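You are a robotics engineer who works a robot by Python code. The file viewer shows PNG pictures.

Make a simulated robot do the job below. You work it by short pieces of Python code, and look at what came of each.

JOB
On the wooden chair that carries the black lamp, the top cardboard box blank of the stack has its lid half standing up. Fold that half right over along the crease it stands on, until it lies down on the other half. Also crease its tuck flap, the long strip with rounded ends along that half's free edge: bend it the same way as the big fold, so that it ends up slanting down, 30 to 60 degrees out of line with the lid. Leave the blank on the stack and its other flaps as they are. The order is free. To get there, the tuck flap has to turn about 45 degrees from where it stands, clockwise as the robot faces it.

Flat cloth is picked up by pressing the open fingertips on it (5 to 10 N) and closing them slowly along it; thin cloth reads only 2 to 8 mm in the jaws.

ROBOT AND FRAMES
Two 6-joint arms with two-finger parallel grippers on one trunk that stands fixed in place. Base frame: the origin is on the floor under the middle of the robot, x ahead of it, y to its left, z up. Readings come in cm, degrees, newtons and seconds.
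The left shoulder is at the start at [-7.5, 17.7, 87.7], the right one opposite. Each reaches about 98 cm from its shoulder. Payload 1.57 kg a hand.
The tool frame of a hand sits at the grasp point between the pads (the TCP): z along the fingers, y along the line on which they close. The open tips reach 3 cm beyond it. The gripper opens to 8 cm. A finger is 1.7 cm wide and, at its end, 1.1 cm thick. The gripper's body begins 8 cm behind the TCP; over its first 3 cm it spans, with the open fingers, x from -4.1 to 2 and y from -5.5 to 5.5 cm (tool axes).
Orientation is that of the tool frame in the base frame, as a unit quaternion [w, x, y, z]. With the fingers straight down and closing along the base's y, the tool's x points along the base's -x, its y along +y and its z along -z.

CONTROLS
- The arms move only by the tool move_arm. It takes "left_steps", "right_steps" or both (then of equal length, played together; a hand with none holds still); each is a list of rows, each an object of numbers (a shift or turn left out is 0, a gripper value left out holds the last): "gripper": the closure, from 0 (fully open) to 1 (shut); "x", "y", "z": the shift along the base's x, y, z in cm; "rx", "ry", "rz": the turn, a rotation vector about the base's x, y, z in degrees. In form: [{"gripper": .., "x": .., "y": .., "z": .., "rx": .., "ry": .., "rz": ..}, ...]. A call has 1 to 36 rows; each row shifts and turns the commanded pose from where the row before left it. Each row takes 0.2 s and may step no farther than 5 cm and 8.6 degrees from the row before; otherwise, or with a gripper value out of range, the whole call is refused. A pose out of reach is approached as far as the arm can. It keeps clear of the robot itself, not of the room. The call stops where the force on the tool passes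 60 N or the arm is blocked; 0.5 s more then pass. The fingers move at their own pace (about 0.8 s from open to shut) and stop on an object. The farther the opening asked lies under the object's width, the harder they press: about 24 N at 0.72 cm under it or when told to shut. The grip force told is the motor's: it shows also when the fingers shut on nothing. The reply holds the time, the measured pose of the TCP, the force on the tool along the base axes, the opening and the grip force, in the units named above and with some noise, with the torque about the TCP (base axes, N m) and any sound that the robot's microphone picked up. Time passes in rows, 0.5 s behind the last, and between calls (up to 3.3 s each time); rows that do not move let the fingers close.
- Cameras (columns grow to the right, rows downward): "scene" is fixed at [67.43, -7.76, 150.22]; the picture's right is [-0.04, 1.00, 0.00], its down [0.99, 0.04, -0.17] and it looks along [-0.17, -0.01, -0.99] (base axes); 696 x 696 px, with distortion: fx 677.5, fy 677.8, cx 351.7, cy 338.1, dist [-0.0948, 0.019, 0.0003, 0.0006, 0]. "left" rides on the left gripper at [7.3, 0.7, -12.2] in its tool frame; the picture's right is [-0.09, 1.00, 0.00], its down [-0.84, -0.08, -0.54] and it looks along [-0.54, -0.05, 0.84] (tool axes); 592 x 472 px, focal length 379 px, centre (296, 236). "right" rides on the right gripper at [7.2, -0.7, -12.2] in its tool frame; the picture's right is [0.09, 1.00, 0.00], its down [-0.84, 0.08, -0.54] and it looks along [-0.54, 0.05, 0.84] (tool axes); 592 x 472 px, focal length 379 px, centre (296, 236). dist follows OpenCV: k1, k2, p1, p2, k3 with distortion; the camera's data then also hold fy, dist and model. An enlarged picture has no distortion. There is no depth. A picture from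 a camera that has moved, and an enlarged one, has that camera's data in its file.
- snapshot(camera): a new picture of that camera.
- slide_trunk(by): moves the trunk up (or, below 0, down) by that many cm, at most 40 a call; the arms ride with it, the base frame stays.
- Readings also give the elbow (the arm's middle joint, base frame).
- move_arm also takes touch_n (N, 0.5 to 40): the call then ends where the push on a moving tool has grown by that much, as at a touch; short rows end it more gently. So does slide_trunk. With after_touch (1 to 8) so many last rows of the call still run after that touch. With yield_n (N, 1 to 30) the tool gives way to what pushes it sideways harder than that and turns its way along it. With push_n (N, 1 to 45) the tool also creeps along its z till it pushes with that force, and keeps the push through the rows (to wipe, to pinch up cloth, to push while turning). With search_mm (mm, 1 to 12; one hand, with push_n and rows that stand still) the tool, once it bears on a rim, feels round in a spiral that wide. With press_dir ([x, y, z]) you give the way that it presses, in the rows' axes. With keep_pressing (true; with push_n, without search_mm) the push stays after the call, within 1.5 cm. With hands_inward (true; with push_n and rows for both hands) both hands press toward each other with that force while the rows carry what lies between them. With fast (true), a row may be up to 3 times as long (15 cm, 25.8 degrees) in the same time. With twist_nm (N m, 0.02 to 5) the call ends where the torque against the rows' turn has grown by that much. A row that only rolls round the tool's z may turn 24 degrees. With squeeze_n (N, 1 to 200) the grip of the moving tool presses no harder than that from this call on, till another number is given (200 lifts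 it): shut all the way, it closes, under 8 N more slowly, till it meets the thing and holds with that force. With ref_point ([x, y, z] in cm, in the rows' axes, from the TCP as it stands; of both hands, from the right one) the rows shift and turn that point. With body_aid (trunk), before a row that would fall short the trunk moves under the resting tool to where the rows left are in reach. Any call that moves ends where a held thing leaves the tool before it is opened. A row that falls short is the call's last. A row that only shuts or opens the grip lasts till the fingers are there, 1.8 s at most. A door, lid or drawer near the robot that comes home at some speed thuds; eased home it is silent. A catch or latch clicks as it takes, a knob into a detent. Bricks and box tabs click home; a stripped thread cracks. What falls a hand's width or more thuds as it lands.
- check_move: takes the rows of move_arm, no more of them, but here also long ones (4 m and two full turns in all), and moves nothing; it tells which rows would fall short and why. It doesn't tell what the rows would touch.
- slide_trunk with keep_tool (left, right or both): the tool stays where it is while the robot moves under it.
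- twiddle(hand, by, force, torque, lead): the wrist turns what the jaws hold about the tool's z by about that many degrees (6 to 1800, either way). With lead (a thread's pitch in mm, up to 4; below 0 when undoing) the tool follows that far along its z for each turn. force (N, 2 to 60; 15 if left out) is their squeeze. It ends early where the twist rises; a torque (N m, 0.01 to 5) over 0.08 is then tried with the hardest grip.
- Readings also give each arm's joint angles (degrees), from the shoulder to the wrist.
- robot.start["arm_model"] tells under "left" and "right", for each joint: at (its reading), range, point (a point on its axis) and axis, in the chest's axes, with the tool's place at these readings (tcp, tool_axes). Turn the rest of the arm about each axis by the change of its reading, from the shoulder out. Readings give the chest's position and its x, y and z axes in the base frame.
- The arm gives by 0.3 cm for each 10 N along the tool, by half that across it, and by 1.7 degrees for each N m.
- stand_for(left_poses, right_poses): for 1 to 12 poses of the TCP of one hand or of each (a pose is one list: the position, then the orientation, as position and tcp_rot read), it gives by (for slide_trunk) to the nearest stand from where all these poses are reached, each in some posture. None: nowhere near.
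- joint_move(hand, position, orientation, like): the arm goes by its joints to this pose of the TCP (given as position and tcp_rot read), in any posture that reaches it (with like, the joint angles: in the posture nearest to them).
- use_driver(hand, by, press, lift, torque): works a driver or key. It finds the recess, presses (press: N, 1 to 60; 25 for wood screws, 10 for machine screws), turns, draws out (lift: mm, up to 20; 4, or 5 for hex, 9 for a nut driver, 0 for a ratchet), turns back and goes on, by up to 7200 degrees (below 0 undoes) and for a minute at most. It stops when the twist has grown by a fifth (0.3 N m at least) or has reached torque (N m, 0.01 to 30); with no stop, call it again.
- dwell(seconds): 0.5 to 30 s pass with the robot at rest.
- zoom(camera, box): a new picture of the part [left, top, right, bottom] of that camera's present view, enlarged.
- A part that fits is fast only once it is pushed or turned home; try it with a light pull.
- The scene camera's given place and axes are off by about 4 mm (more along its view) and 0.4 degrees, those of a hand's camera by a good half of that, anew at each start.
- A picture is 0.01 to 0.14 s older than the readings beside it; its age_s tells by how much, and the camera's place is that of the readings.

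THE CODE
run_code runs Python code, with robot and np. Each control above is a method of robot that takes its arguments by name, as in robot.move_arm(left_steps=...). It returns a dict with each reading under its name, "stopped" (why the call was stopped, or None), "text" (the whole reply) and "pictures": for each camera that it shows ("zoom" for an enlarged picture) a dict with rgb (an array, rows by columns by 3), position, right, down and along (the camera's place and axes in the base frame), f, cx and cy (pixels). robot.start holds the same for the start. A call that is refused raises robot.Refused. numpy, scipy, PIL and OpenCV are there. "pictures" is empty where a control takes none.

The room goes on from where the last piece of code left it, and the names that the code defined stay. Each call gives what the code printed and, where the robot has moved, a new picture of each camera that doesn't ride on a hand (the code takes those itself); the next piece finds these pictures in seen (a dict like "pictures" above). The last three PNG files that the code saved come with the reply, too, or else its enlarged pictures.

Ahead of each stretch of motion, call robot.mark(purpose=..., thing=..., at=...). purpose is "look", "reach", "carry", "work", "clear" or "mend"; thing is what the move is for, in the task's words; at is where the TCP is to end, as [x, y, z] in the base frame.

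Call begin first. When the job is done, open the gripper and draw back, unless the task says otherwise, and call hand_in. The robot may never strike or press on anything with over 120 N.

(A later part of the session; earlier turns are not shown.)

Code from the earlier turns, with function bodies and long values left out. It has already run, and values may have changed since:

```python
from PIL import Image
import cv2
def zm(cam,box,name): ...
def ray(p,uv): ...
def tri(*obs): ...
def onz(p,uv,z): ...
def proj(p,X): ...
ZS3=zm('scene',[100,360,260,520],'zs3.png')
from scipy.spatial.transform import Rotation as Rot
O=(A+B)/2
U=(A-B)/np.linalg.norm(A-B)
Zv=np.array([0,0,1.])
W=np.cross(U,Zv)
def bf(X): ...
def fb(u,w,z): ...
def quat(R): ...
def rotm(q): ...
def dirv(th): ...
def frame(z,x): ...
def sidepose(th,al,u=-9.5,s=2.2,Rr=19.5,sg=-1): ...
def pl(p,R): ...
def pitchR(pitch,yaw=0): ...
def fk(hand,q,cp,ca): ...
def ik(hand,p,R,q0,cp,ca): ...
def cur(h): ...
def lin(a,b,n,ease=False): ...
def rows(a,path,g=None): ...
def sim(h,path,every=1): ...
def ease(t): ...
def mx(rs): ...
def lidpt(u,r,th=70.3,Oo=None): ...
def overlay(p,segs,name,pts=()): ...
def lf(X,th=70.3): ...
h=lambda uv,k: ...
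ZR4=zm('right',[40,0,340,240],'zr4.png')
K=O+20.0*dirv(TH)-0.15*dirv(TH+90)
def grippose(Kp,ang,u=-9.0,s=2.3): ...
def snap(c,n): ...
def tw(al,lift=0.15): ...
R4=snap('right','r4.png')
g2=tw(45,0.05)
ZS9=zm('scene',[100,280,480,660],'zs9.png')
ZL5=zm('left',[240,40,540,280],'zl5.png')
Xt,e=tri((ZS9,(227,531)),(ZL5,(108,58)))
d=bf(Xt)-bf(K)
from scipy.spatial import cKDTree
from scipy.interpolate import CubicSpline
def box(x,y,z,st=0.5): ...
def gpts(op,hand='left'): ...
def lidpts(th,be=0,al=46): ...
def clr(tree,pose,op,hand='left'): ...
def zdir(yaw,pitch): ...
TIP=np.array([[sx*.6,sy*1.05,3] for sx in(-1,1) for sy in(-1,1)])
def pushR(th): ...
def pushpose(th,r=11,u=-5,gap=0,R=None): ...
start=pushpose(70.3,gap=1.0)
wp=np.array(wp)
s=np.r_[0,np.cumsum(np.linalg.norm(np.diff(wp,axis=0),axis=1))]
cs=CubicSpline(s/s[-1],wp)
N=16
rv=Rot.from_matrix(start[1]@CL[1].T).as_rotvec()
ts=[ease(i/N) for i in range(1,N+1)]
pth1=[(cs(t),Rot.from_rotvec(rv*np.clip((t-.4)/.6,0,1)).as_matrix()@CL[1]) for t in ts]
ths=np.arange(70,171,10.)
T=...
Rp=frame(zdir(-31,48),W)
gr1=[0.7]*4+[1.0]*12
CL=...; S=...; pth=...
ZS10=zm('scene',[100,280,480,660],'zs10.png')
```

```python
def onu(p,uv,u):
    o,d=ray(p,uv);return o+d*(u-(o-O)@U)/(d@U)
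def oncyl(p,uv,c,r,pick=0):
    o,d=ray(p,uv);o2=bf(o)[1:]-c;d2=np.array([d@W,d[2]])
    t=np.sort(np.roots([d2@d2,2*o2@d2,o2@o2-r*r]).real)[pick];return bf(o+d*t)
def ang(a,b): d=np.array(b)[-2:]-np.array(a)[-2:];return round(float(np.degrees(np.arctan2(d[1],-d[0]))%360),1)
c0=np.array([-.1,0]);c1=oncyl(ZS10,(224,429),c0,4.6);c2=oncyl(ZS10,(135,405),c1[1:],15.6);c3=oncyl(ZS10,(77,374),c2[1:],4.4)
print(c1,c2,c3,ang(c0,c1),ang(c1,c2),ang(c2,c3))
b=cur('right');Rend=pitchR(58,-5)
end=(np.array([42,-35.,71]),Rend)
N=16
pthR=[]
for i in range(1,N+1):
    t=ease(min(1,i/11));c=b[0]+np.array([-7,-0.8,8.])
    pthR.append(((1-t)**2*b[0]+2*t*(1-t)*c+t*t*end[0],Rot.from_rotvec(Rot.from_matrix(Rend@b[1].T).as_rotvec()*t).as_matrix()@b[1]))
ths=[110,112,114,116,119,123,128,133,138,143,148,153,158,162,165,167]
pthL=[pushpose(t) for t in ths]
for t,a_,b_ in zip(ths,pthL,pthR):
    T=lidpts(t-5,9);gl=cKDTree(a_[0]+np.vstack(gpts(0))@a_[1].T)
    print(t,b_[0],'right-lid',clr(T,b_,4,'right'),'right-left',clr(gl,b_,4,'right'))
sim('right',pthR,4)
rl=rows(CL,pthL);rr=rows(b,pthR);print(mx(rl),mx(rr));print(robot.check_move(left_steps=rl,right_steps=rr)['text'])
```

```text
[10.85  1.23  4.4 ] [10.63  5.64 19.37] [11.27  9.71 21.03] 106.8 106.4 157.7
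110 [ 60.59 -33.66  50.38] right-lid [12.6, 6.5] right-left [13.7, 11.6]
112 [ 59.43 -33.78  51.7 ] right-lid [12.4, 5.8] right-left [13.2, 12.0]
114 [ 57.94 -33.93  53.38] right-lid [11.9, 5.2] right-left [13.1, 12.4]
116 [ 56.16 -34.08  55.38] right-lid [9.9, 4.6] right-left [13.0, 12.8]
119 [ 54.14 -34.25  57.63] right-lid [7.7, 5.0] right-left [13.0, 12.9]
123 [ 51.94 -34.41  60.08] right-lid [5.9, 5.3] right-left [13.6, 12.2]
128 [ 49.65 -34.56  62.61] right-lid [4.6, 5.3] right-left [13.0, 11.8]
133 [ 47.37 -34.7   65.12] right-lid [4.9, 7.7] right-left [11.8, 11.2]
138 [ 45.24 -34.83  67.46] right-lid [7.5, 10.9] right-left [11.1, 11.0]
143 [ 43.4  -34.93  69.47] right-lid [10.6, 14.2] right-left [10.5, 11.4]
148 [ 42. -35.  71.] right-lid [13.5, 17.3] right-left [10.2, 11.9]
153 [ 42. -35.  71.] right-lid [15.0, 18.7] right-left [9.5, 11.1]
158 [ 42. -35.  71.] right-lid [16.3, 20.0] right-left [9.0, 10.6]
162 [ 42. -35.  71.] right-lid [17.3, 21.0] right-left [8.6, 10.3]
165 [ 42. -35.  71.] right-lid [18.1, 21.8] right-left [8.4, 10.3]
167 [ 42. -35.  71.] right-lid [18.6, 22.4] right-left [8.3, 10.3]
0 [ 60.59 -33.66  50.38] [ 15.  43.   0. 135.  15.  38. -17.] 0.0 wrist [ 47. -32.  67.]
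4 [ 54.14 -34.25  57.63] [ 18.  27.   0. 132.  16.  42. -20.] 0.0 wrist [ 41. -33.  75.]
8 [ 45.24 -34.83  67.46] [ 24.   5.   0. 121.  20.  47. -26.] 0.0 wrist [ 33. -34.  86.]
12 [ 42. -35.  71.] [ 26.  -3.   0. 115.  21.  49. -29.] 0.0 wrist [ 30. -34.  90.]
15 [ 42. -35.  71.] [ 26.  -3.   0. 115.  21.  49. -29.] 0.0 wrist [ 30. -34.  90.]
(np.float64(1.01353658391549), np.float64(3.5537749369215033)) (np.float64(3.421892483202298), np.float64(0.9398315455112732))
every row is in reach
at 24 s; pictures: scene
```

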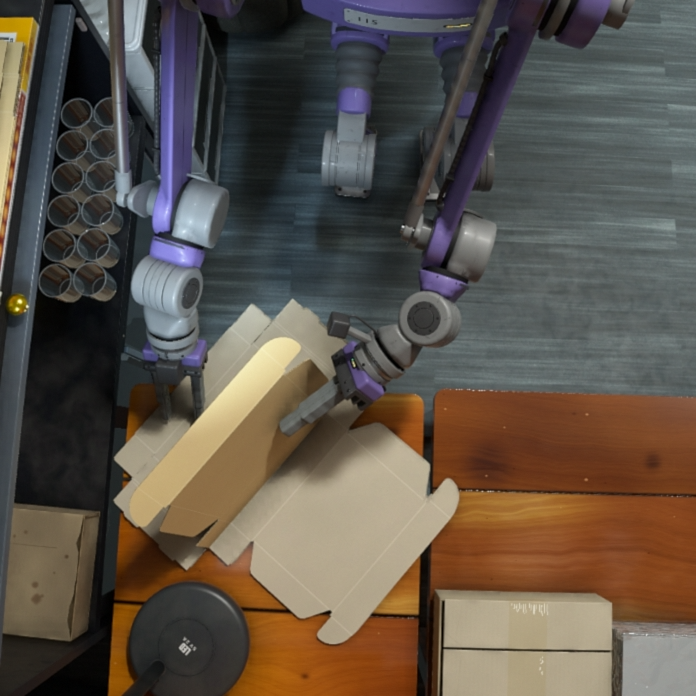

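```python
ths=[110,112,114,116,119,123,128,133,138,143,148,153,158,162,166,169,171.5,173]
pthL=[pushpose(t) for t in ths];pR=pthR+[pthR[-1]]*2
robot.mark(purpose='work',thing='lid half, folded over along its crease',at=[float(v) for v in pthL[-1][0]])
S=robot.move_arm(left_steps=rows(CL,pthL),right_steps=rows(b,pR,[0.5]*7+[0.4,0.25,0.1]+[0]*8));CL=pthL[-1];CR=end
print(S['text'])
L7=snap('left','l7.png');ZS11=zm('scene',[100,280,480,660],'zs11.png');R7=snap('right','r7.png')
```

```text
time: 28.2
left_position: [57.47, -22.93, 51.5]
left_tcp_rot: [0.169, -0.449, 0.796, -0.37]
left_contact_force: [0.6, 1.1, 0.6]
left_wrist_torque: [0.01, 0.01, -0.04]
left_width: 0.03
left_grip_force: 17.8
left_joint angles: [-30.7, 50.5, 0.0, 130.6, -0.3, 30.7, 86.0]
left_elbow: [20.64, 4.15, 93.17]
right_position: [42.04, -35.04, 70.79]
right_tcp_rot: [0.276, 0.04, 0.96, -0.012]
right_contact_force: [-1.1, 0.4, -0.9]
right_wrist_torque: [0.04, -0.01, 0.01]
right_width: 7.98
right_grip_force: 0.1
right_joint angles: [26.3, -3.0, 0.0, 115.5, 21.4, 48.8, -29.4]
right_elbow: [-0.34, -16.87, 110.88]
left joints allow a turn about the tool's z of: [260.0, -80.0]
right joints allow a turn about the tool's z of: [200.0, -140.0]
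trunk travel left (down, up): [-5.8, 27.0]
chest position: [-9.43, 0.04, 77.67]
chest axes: [[0.9722, 0.0, -0.2341], [0.0, 1.0, 0.0], [0.2341, 0.0, 0.9722]]
at 28 s; pictures: scene, l7.png, zs11.png, r7.png
```

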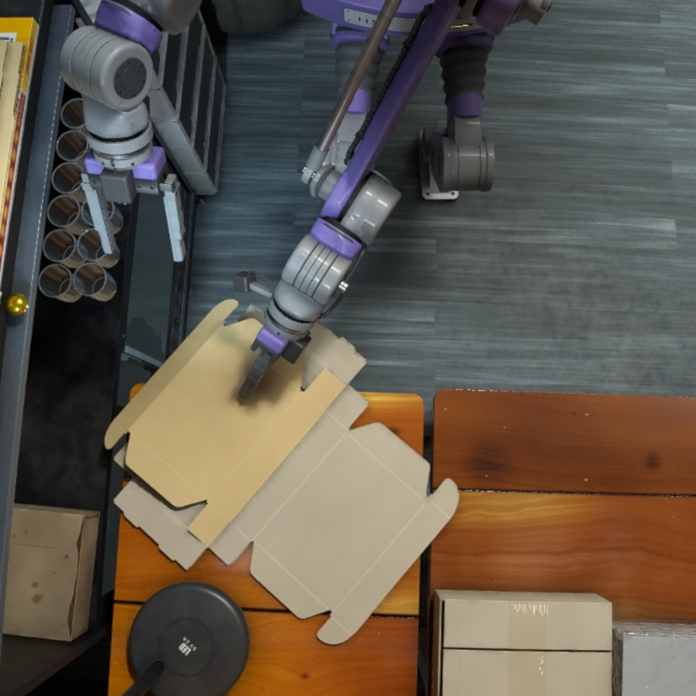

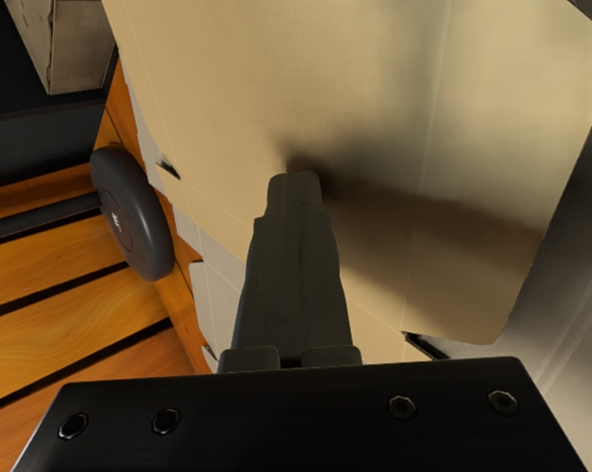

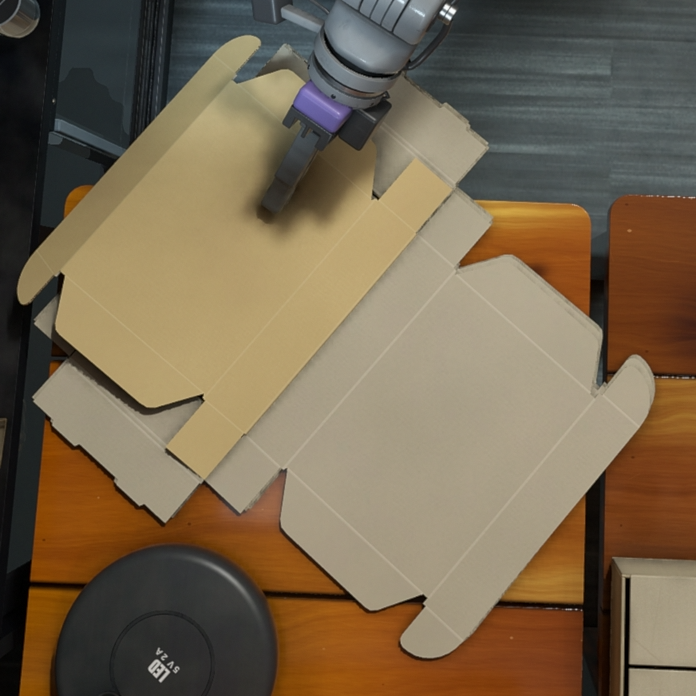

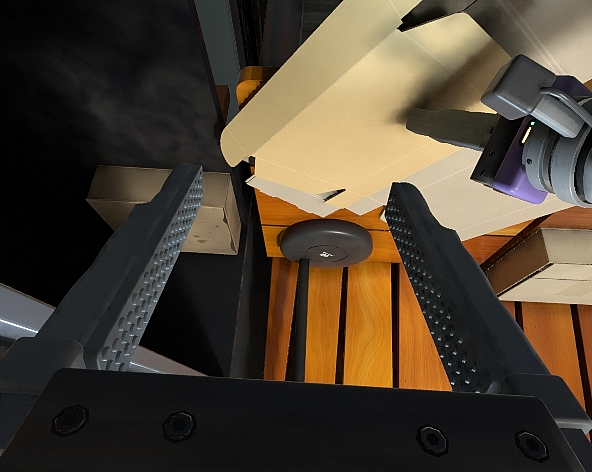

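```python
ZS12=zm('scene',[95,370,255,530],'zs12.png');ZR8=zm('right',[200,0,470,216],'zr8.png')
Image.fromarray(cv2.resize(ZR8['rgb'],None,fx=2,fy=2,interpolation=cv2.INTER_CUBIC)).save('zr8.png')
```

```text
at 28 s; pictures: zs12.png, zr8.png
```

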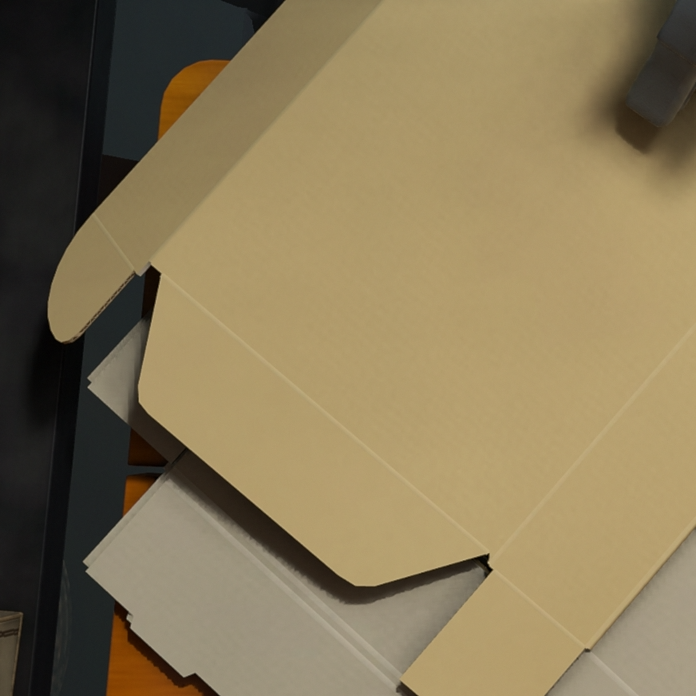

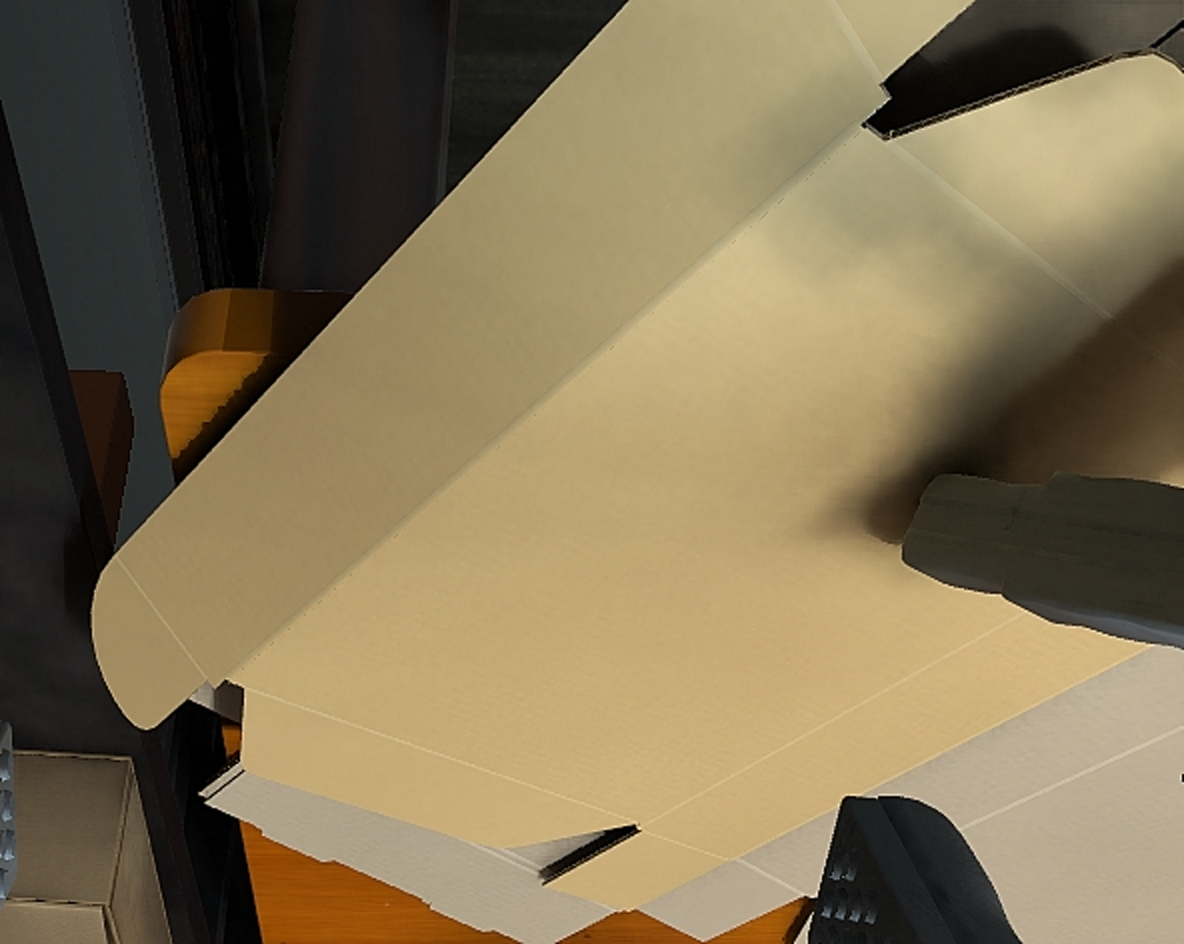

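```python
def meas(ps,pr,L):
    o={}
    for n,a_,b_ in L:
        X,e=tri((ps,a_),(pr,h(b_,2)));o[n]=bf(X);print(n,bf(X),e)
    return o
m=meas(ZS12,ZR8,[('hinge',(588,648),(735,859)),('backlid',(493,569),(641,831)),('tuck',(150,263),(227,680)),('edge',(95,212),(118,556)),('frontflap',(88,386),(206,804)),('dust',(140,403),(244,768))])
print(ang(m['hinge'],m['backlid']),ang(m['backlid'],m['tuck']),ang(m['tuck'],m['edge']))
```

```text
hinge [10.85  0.02  0.16] [0.03, 0.03]
backlid [10.94  4.35  0.81] [0.09, 0.09]
tuck [10.59 20.25  2.98] [0.1, 0.1]
edge [11.04 23.7   0.4 ] [0.09, 0.09]
frontflap [14.62 18.5   4.26] [0.07, 0.07]
dust [14.41 17.32  2.52] [0.12, 0.12]
171.5 172.3 216.7
at 28 s; pictures: none, as the robot has not moved
```

```python
Rp=frame(zdir(-38,47),W)
def tipoff(R): return ((TIP-[0,0,3])@R.T@(-Zv)).max()
def presspose(u,w,z,R=Rp): return fb(u,w,z+tipoff(R))-3*R[:,2],R
ov=presspose(0,1.3,2.2)
wp=np.array([CL[0],pushpose(160,R=CL[1])[0],pushpose(147,9.8,-4.5,R=CL[1])[0],presspose(-2,4.2,4.2)[0],ov[0]])
s=np.r_[0,np.cumsum(np.linalg.norm(np.diff(wp,axis=0),axis=1))];cs=CubicSpline(s/s[-1],wp)
N=10;rv=Rot.from_matrix(Rp@CL[1].T).as_rotvec()
pth=[(cs(ease(i/N)),Rot.from_rotvec(rv*ease(i/N)).as_matrix()@CL[1]) for i in range(1,N+1)]
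chk=robot.check_move(left_steps=rows(CL,pth+[presspose(0,1.3,-0.5)]))['text'];print(chk)
sim('left',pth+[presspose(0,1.3,-0.5)],5)
if chk.startswith('every row'):
    robot.mark(purpose='reach',thing='crease of the big fold',at=[float(v) for v in ov[0]])
    S=robot.move_arm(left_steps=rows(CL,pth));CL=ov;print(S['text'])
def look2():
    a=zm('scene',[95,370,255,530],'zs.png');b=zm('right',[200,0,470,216],'zr.png')
    Image.fromarray(cv2.resize(b['rgb'],None,fx=2,fy=2,interpolation=cv2.INTER_CUBIC)).save('zr.png');return a,b
ZS13,ZR9=look2()
```

```text
every row is in reach
0 [ 57.61 -22.8   52.3 ] [-31.  49.   0. 129.  -0.  31.  85.] 0.0 wrist [ 44. -13.  67.]
5 [ 63.   -19.71  54.75] [-26.  49.   0. 119.   7.  34.  73.] 0.0 wrist [ 51. -10.  70.]
10 [ 67.56 -18.49  49.41] [-23.  61.   0. 115.  11.  37.  66.] 0.0 wrist [56. -9. 66.]
time: 30.7
left_position: [67.42, -18.49, 52.0]
left_tcp_rot: [0.163, -0.41, 0.835, -0.33]
left_contact_force: [0.6, 0.3, -0.4]
left_wrist_torque: [0.01, 0.01, -0.02]
left_width: 0.03
left_grip_force: 18.3
left_joint angles: [-23.3, 57.6, 0.0, 113.4, 10.6, 36.3, 66.8]
left_elbow: [23.83, 6.16, 88.9]
right_position: [42.03, -35.05, 70.78]
right_tcp_rot: [0.276, 0.04, 0.96, -0.012]
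right_contact_force: [-0.4, -0.6, 1.0]
right_wrist_torque: [0.02, 0.04, 0.01]
right_width: 7.98
right_grip_force: 0.1
right_joint angles: [26.3, -3.0, 0.0, 115.5, 21.4, 48.8, -29.4]
right_elbow: [-0.34, -16.87, 110.88]
left joints allow a turn about the tool's z of: [240.0, -100.0]
trunk travel left (down, up): [-5.8, 27.0]
chest position: [-9.43, 0.04, 77.67]
chest axes: [[0.9722, 0.0, -0.234], [0.0, 1.0, 0.0], [0.234, 0.0, 0.9722]]
at 31 s; pictures: scene, zs.png, zr.png
```

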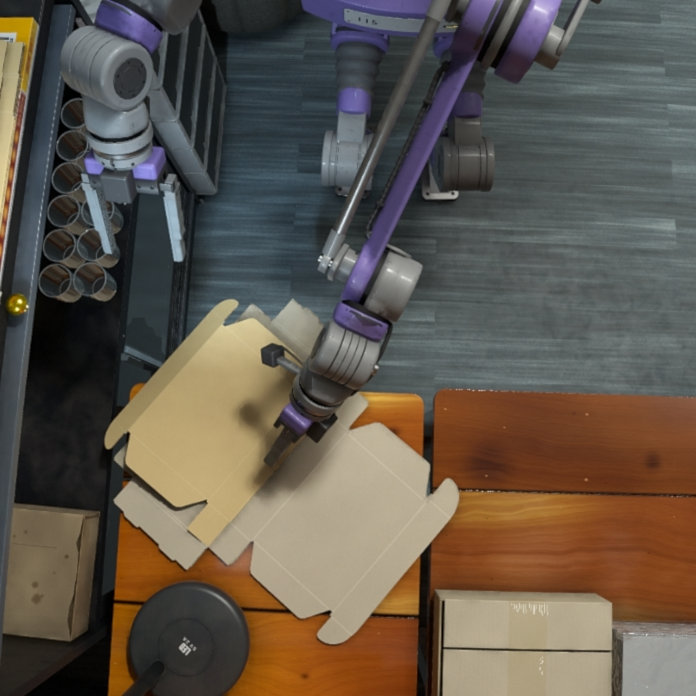

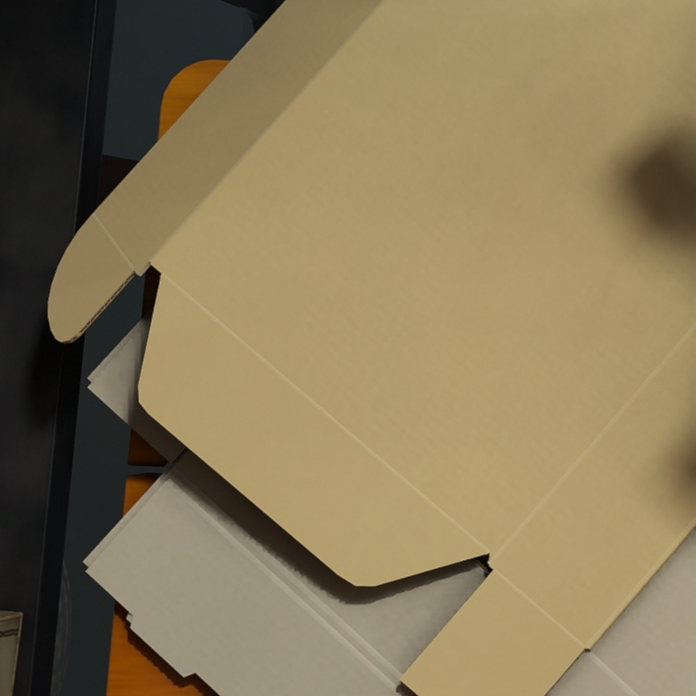

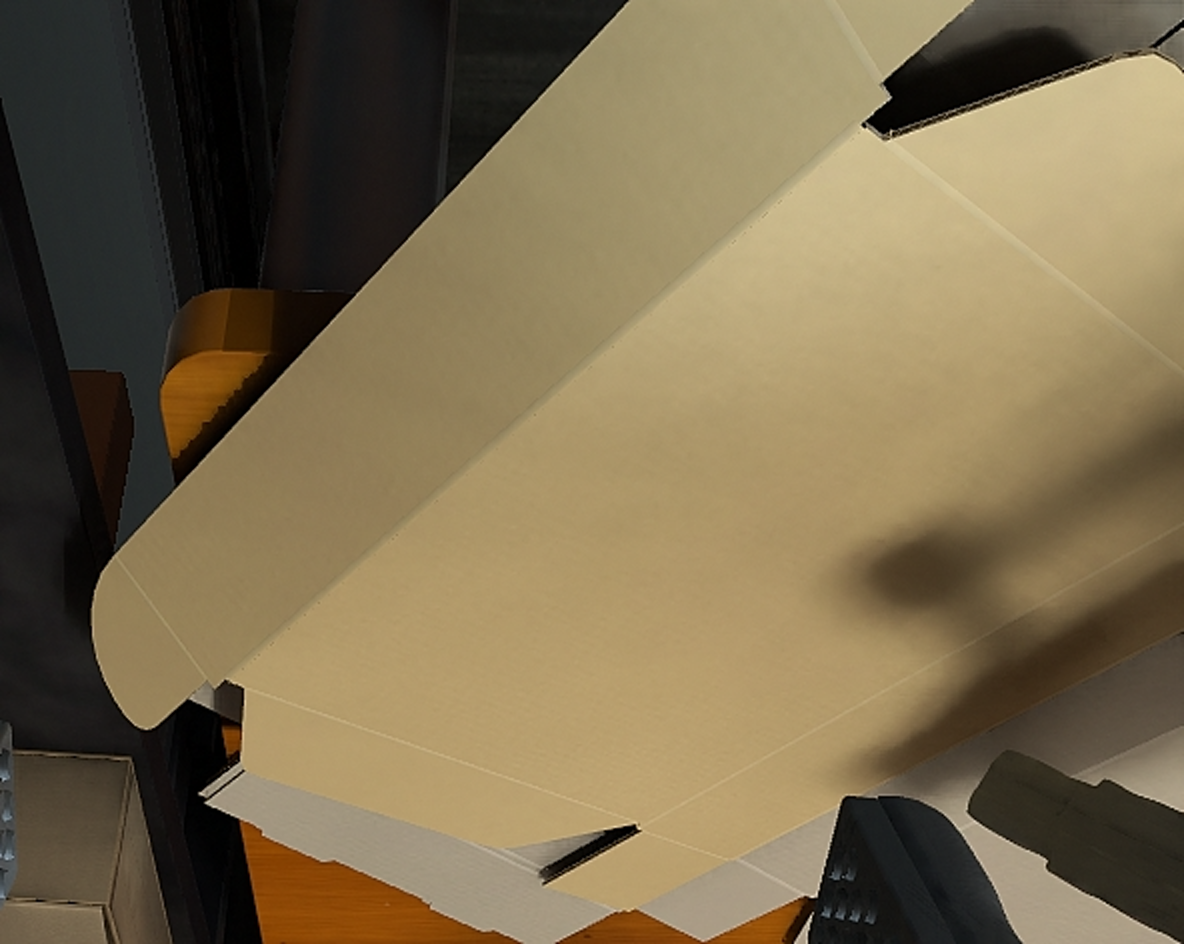

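```python
def plane(p,a,b):
    o,d1=ray(p,a);_,d2=ray(p,b);n=np.cross(d1,d2);return o,n/np.linalg.norm(n)
def hit(p,uv,pn):
    o,d=ray(p,uv);return o+d*((pn[0]-o)@pn[1])/(d@pn[1])
ps=plane(ZS3,(190,102),(348,108))
for uv in [(100,67),(250,72),(430,78)]: print('seat edge ZR4',hit(ZR4,uv,ps))
for uv in [(90,79),(250,84)]: print('seat edge R4',hit(R4,uv,ps))
for uv in [(230,351),(275,353)]: print('seat edge ZR9',hit(ZR9,h(uv,2),ps))
pr=plane(ZR4,(100,67),(430,78))
for uv in [(230,351),(275,353)]: print('seat edge ZR9xZR4',hit(ZR9,h(uv,2),pr))
print('top blank corner',tri((ZS3,(66,431)),(ZR4,(193,385))),tri((ZS3,(162,324)),(ZR4,(241,332))))
print('2nd blank corner',tri((ZS3,(66,423)),(ZR4,(185,375))))
print('top blank corner ZR9',tri((ZS13,(88,386)),(ZR9,h((206,804),2))))
print('side corner ZR9',tri((ZS13,(84,569)),(ZR9,h((206,804),2))))
```

```text
seat edge ZR4 [ 58.31 -40.73  45.9 ]
seat edge ZR4 [ 58.3  -38.1   45.92]
seat edge ZR4 [ 58.29 -35.    45.93]
seat edge R4 [ 58.32 -40.43  46.02]
seat edge R4 [ 58.3  -35.19  46.01]
seat edge ZR9 [ 58.32 -40.8   46.06]
seat edge ZR9 [ 58.32 -39.73  46.08]
seat edge ZR9xZR4 [ 60.09 -41.19  44.14]
seat edge ZR9xZR4 [ 60.23 -40.07  44.01]
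top blank corner (array([ 70.27, -43.96,  46.8 ]), [0.05, 0.05]) (array([ 66.36, -40.94,  46.79]), [0.08, 0.08])
2nd blank corner (array([ 69.98, -44.1 ,  46.58]), [0.08, 0.08])
top blank corner ZR9 (array([ 70.1 , -42.32,  51.25]), [0.07, 0.07])
side corner ZR9 (array([ 76.56, -43.42,  47.06]), [0.06, 0.06])
at 31 s; pictures: none, as the robot has not moved
```

```python
Rq=pushR(173)
fin=pushpose(175.8,11,-2,R=Rq)
wp=np.array([CL[0],presspose(-1,6.5,2.9,Rq)[0],fin[0]+1.5*Zv-0.8*W,fin[0]+0.7*Zv-0.05*W])
s=np.r_[0,np.cumsum(np.linalg.norm(np.diff(wp,axis=0),axis=1))];cs=CubicSpline(s/s[-1],wp)
N=8;rv=Rot.from_matrix(Rq@CL[1].T).as_rotvec()
pth=[(cs(ease(i/N)),Rot.from_rotvec(rv*ease(i/N)).as_matrix()@CL[1]) for i in range(1,N+1)]
pth+=[(fin[0]+z*Zv,Rq) for z in (0.42,0.22,0.08,0)]
print([bf(p[0]) for p in pth])
robot.mark(purpose='work',thing='lid half, laid down on the other half',at=[float(v) for v in fin[0]])
S=robot.move_arm(left_steps=rows(CL,pth));CL=fin;print(S['text'])
ZS14,ZR10=look2()
```

```text
[array([-2.02,  1.97,  4.97]), array([-2.17,  3.07,  5.01]), array([-2.56,  4.56,  5.28]), array([-3.12,  6.26,  5.66]), array([-3.68,  7.93,  5.88]), array([-4.08,  9.35,  5.72]), array([-4.24, 10.35,  5.19]), array([-4.23, 10.92,  4.52]), array([-4.23, 10.97,  4.24]), array([-4.23, 10.97,  4.04]), array([-4.23, 10.97,  3.9 ]), array([-4.23, 10.97,  3.82])]
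time: 33.2
left_position: [59.92, -24.79, 50.88]
left_tcp_rot: [0.172, -0.447, 0.797, -0.368]
left_contact_force: [-0.3, -0.6, -0.4]
left_wrist_torque: [0.0, -0.01, -0.02]
left_width: 0.03
left_grip_force: 17.8
left_joint angles: [-31.2, 54.6, 0.0, 126.0, -1.6, 30.7, 87.0]
left_elbow: [21.29, 3.3, 90.69]
right_position: [42.04, -35.04, 70.78]
right_tcp_rot: [0.276, 0.04, 0.96, -0.012]
right_contact_force: [-0.4, -0.1, 0.2]
right_wrist_torque: [-0.02, 0.0, -0.01]
right_width: 7.98
right_grip_force: 0.1
right_joint angles: [26.3, -3.0, 0.0, 115.5, 21.4, 48.8, -29.4]
right_elbow: [-0.34, -16.87, 110.88]
left joints allow a turn about the tool's z of: [260.0, -80.0]
trunk travel left (down, up): [-5.8, 27.0]
chest position: [-9.42, 0.04, 77.67]
chest axes: [[0.9722, 0.0, -0.2341], [0.0, 1.0, 0.0], [0.2341, 0.0, 0.9722]]
at 33 s; pictures: scene, zs.png, zr.png
```

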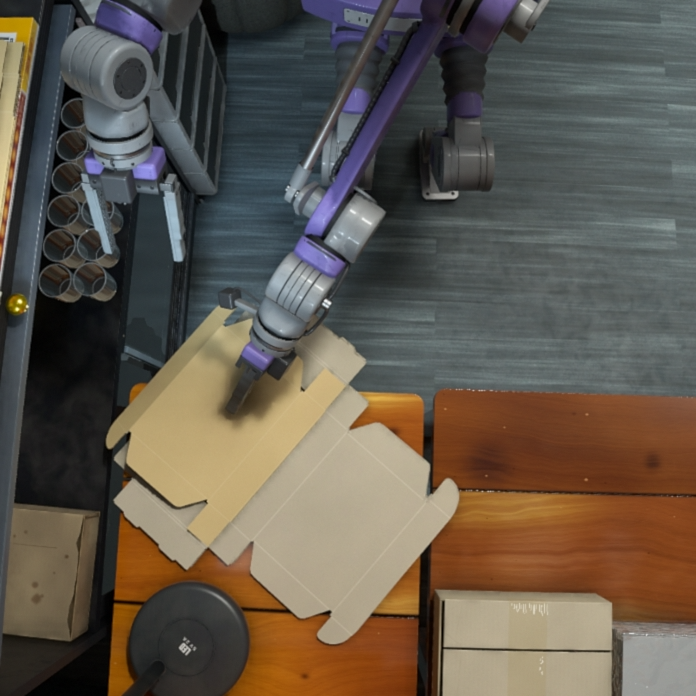

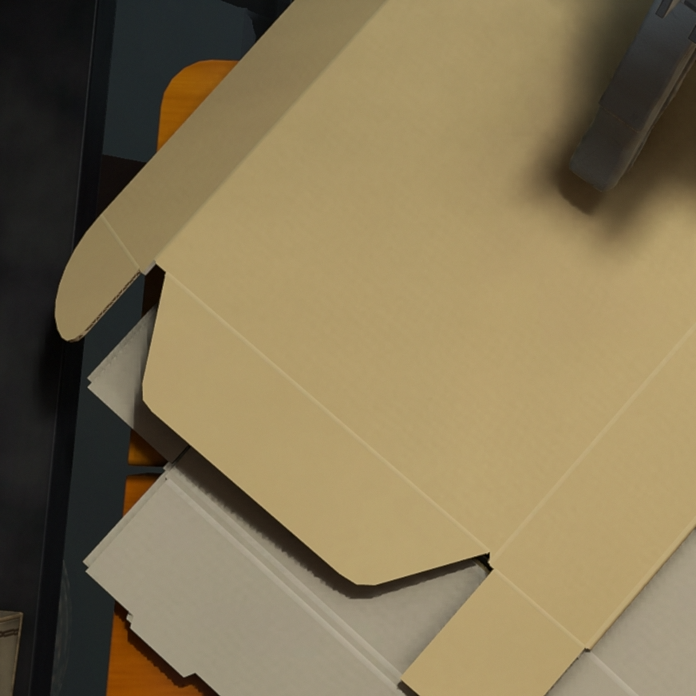

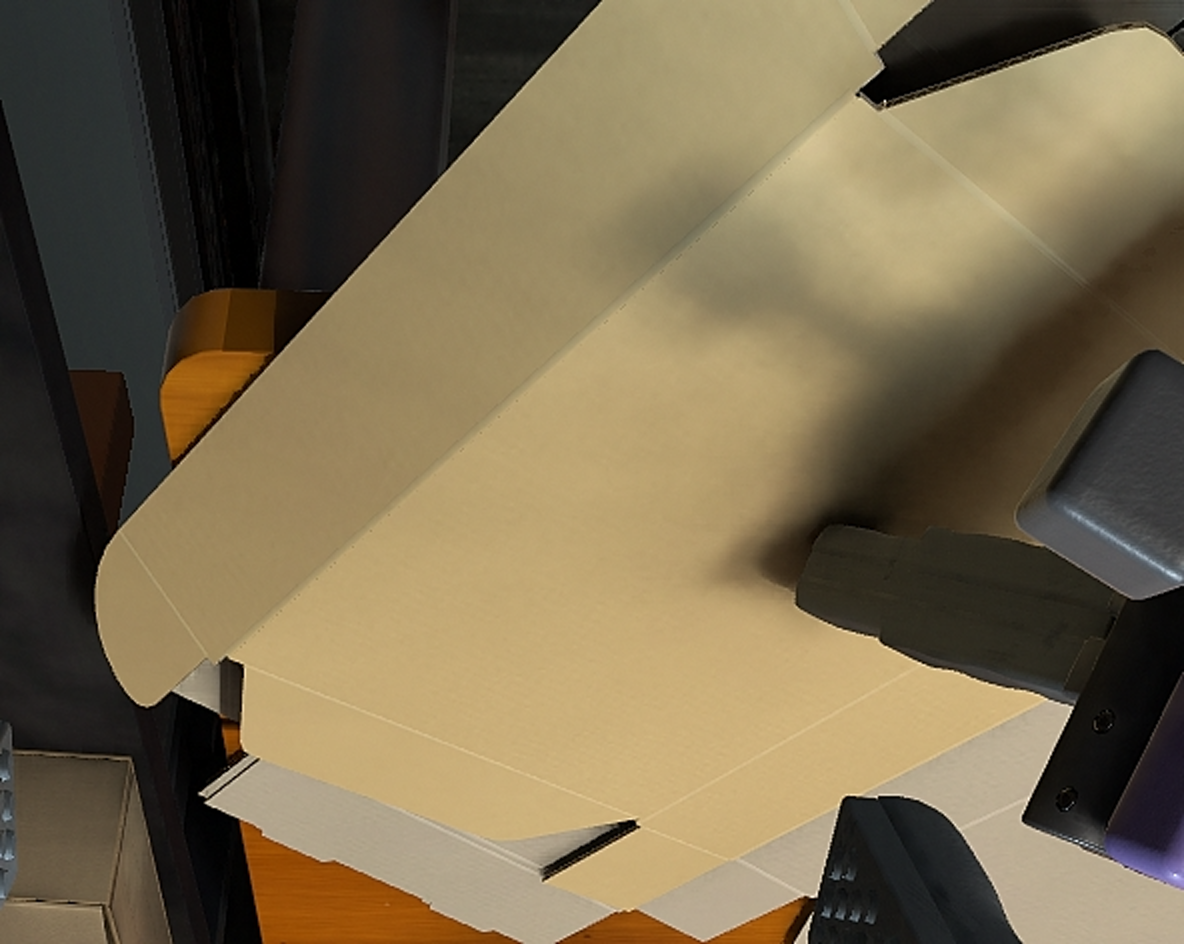

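```python
m=meas(ZS14,ZR10,[('hinge',(588,648),(735,859)),('backlid',(493,568),(639,826)),('tuck',(156,262),(228,657)),('edge',(103,213),(123,530)),('dust',(144,400),(246,751))])
print(ang(m['hinge'],m['backlid']),ang(m['backlid'],m['tuck']),ang(m['tuck'],m['edge']))
```

```text
hinge [10.85  0.02  0.15] [0.03, 0.03]
backlid [10.96  4.4   0.62] [0.11, 0.11]
tuck [10.57 20.31  2.24] [0.1, 0.1]
edge [11.04 23.7  -0.49] [0.07, 0.07]
dust [14.35 17.39  1.98] [0.08, 0.08]
173.9 174.2 218.9
at 33 s; pictures: none, as the robot has not moved
```

```python
f2=(fin[0]-0.2*Zv,Rq)
robot.mark(purpose='work',thing='lid half, laid down on the other half',at=[float(v) for v in f2[0]])
S=robot.move_arm(left_steps=rows(CL,lin(CL,f2,2)));CL=f2
endL=np.array([50.,-3.,72.]);Re=frame(zdir(-20,45),Rot.from_euler('z',16,degrees=True).apply(Rq[:,0]))
c=CL[0]+np.array([-2,1,15.]);N=14;rv=Rot.from_matrix(Re@Rq.T).as_rotvec()
pth=[]
for i in range(1,N+1):
    t=ease(i/N);pth.append(((1-t)**2*CL[0]+2*t*(1-t)*c+t*t*endL,Rot.from_rotvec(rv*t).as_matrix()@Rq))
rl=rows(CL,pth,[1,1,1,.9,.75,.6,.45,.3,.15,0,0,0,0,0]);print(mx(rl),robot.check_move(left_steps=rl)['text'])
robot.mark(purpose='clear',thing='top cardboard box blank',at=[float(v) for v in endL])
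S=robot.move_arm(left_steps=rl);CL=pth[-1];print(S['text'])
ZS15,ZR11=look2();ZS16=zm('scene',[100,280,480,660],'zs16.png')
```

```text
(np.float64(3.066734046665853), np.float64(1.4469928620987285)) every row is in reach
time: 37.2
left_position: [50.03, -3.09, 71.92]
left_tcp_rot: [0.205, -0.56, 0.735, -0.322]
left_contact_force: [-0.3, 0.6, 0.5]
left_wrist_torque: [-0.01, -0.02, -0.01]
left_width: 8.0
left_grip_force: 0.1
left_joint angles: [-21.8, 5.1, 0.0, 116.6, -8.0, 32.6, 98.8]
left_elbow: [4.04, 16.21, 109.52]
right_position: [42.05, -35.05, 70.77]
right_tcp_rot: [0.276, 0.04, 0.96, -0.012]
right_contact_force: [-0.5, -0.2, -0.4]
right_wrist_torque: [0.01, 0.01, 0.03]
right_width: 7.98
right_grip_force: 0.1
right_joint angles: [26.3, -3.0, 0.0, 115.5, 21.4, 48.8, -29.4]
right_elbow: [-0.34, -16.87, 110.88]
left joints allow a turn about the tool's z of: [270.0, -70.0]
trunk travel left (down, up): [-5.8, 27.0]
chest position: [-9.41, 0.04, 77.67]
chest axes: [[0.9722, 0.0, -0.2342], [0.0, 1.0, 0.0001], [0.2342, -0.0001, 0.9722]]
at 37 s; pictures: scene, zs.png, zr.png, zs16.png
```

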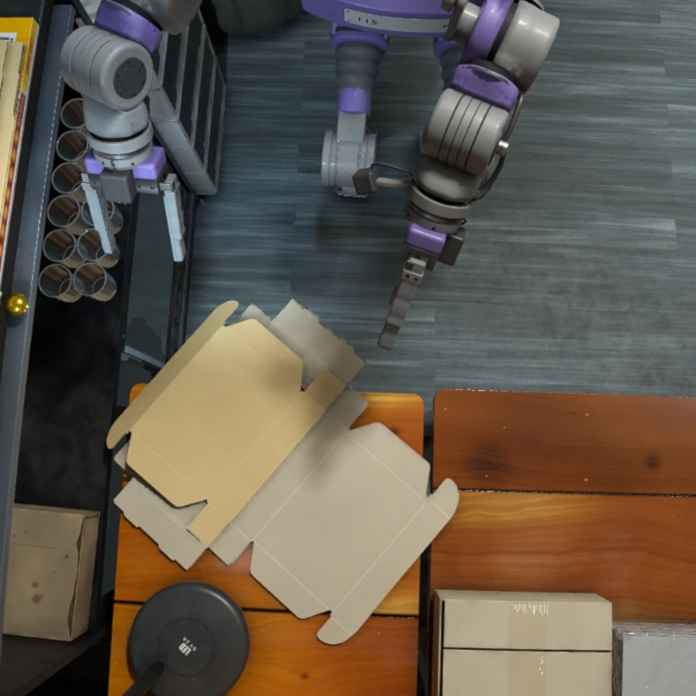

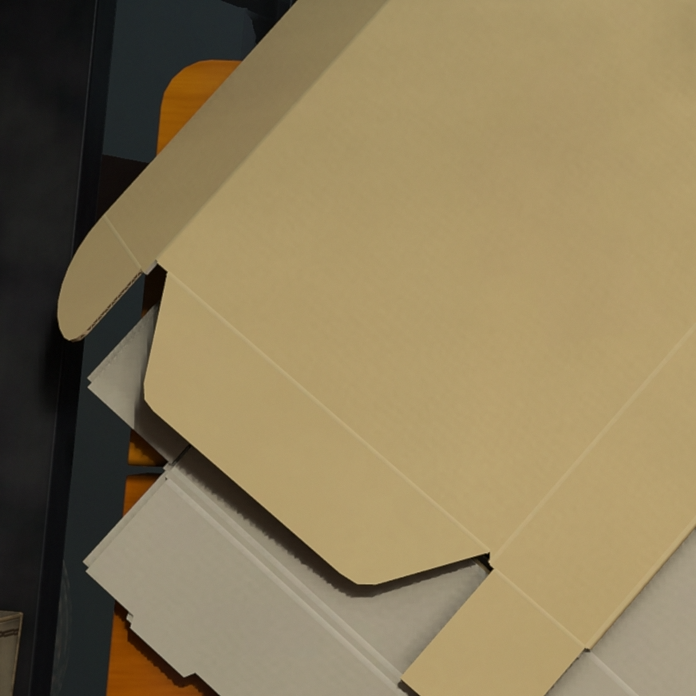

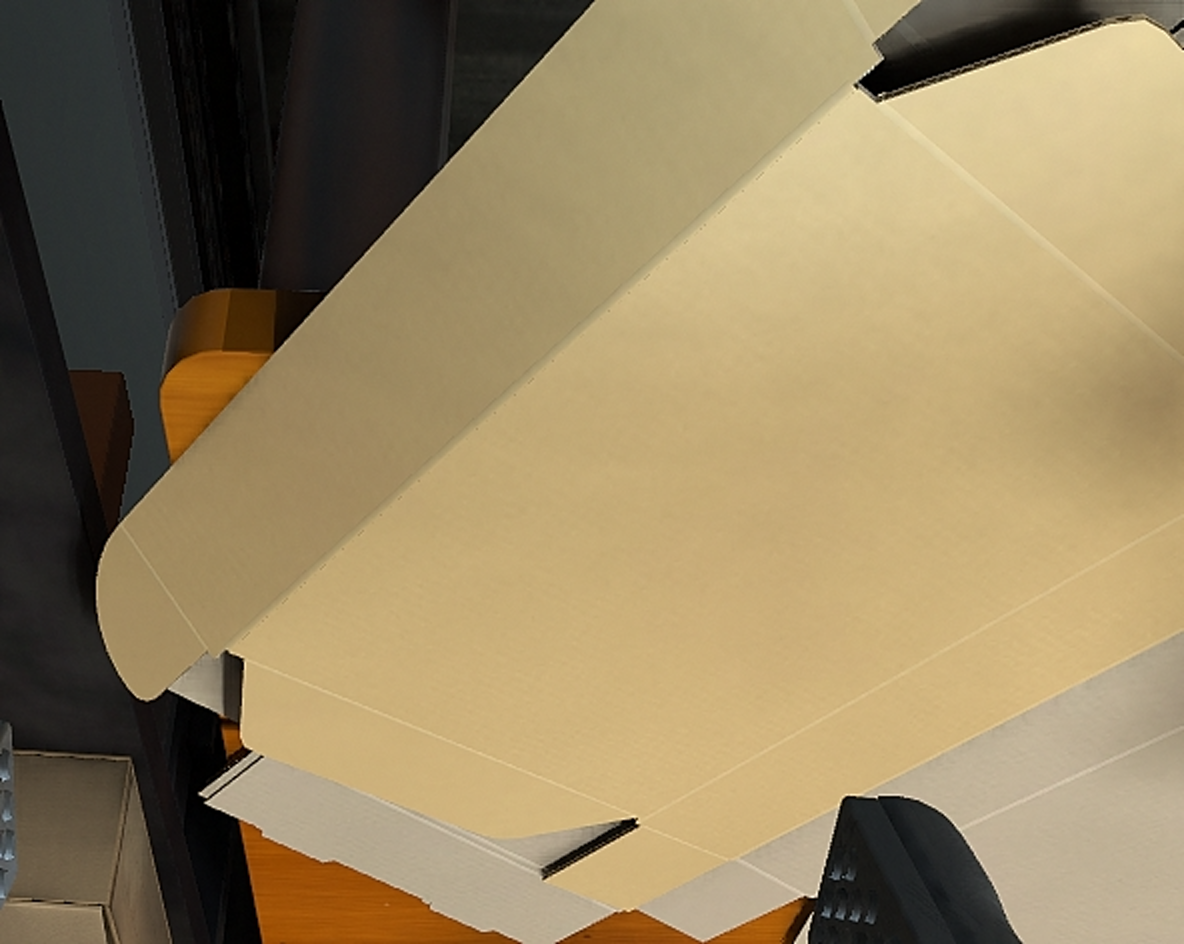

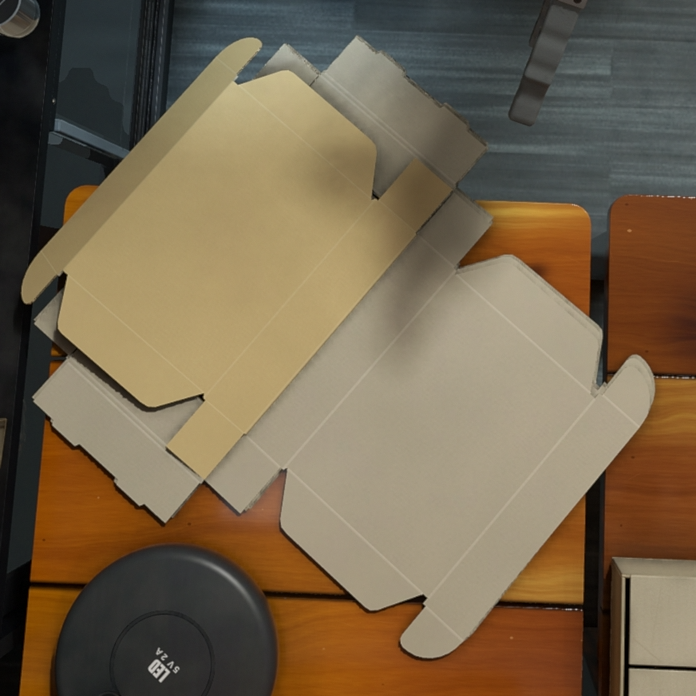

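```python
m=meas(ZS15,ZR11,[('hinge',(588,648),(735,859)),('backlid',(494,568),(639,825)),('tuck',(158,261),(228,651)),('edge',(106,213),(123,523)),('dust',(145,399),(246,747))])
print(ang(m['hinge'],m['backlid']),ang(m['backlid'],m['tuck']),ang(m['tuck'],m['edge']))
```

```text
hinge [10.85  0.02  0.14] [0.03, 0.03]
backlid [10.96  4.39  0.56] [0.12, 0.12]
tuck [10.54 20.34  2.06] [0.11, 0.11]
edge [11.03 23.71 -0.74] [0.09, 0.09]
dust [14.33 17.42  1.85] [0.08, 0.08]
174.5 174.6 219.7
at 37 s; pictures: none, as the robot has not moved
```

Request:
hand_in()

```text
Handed in.
```

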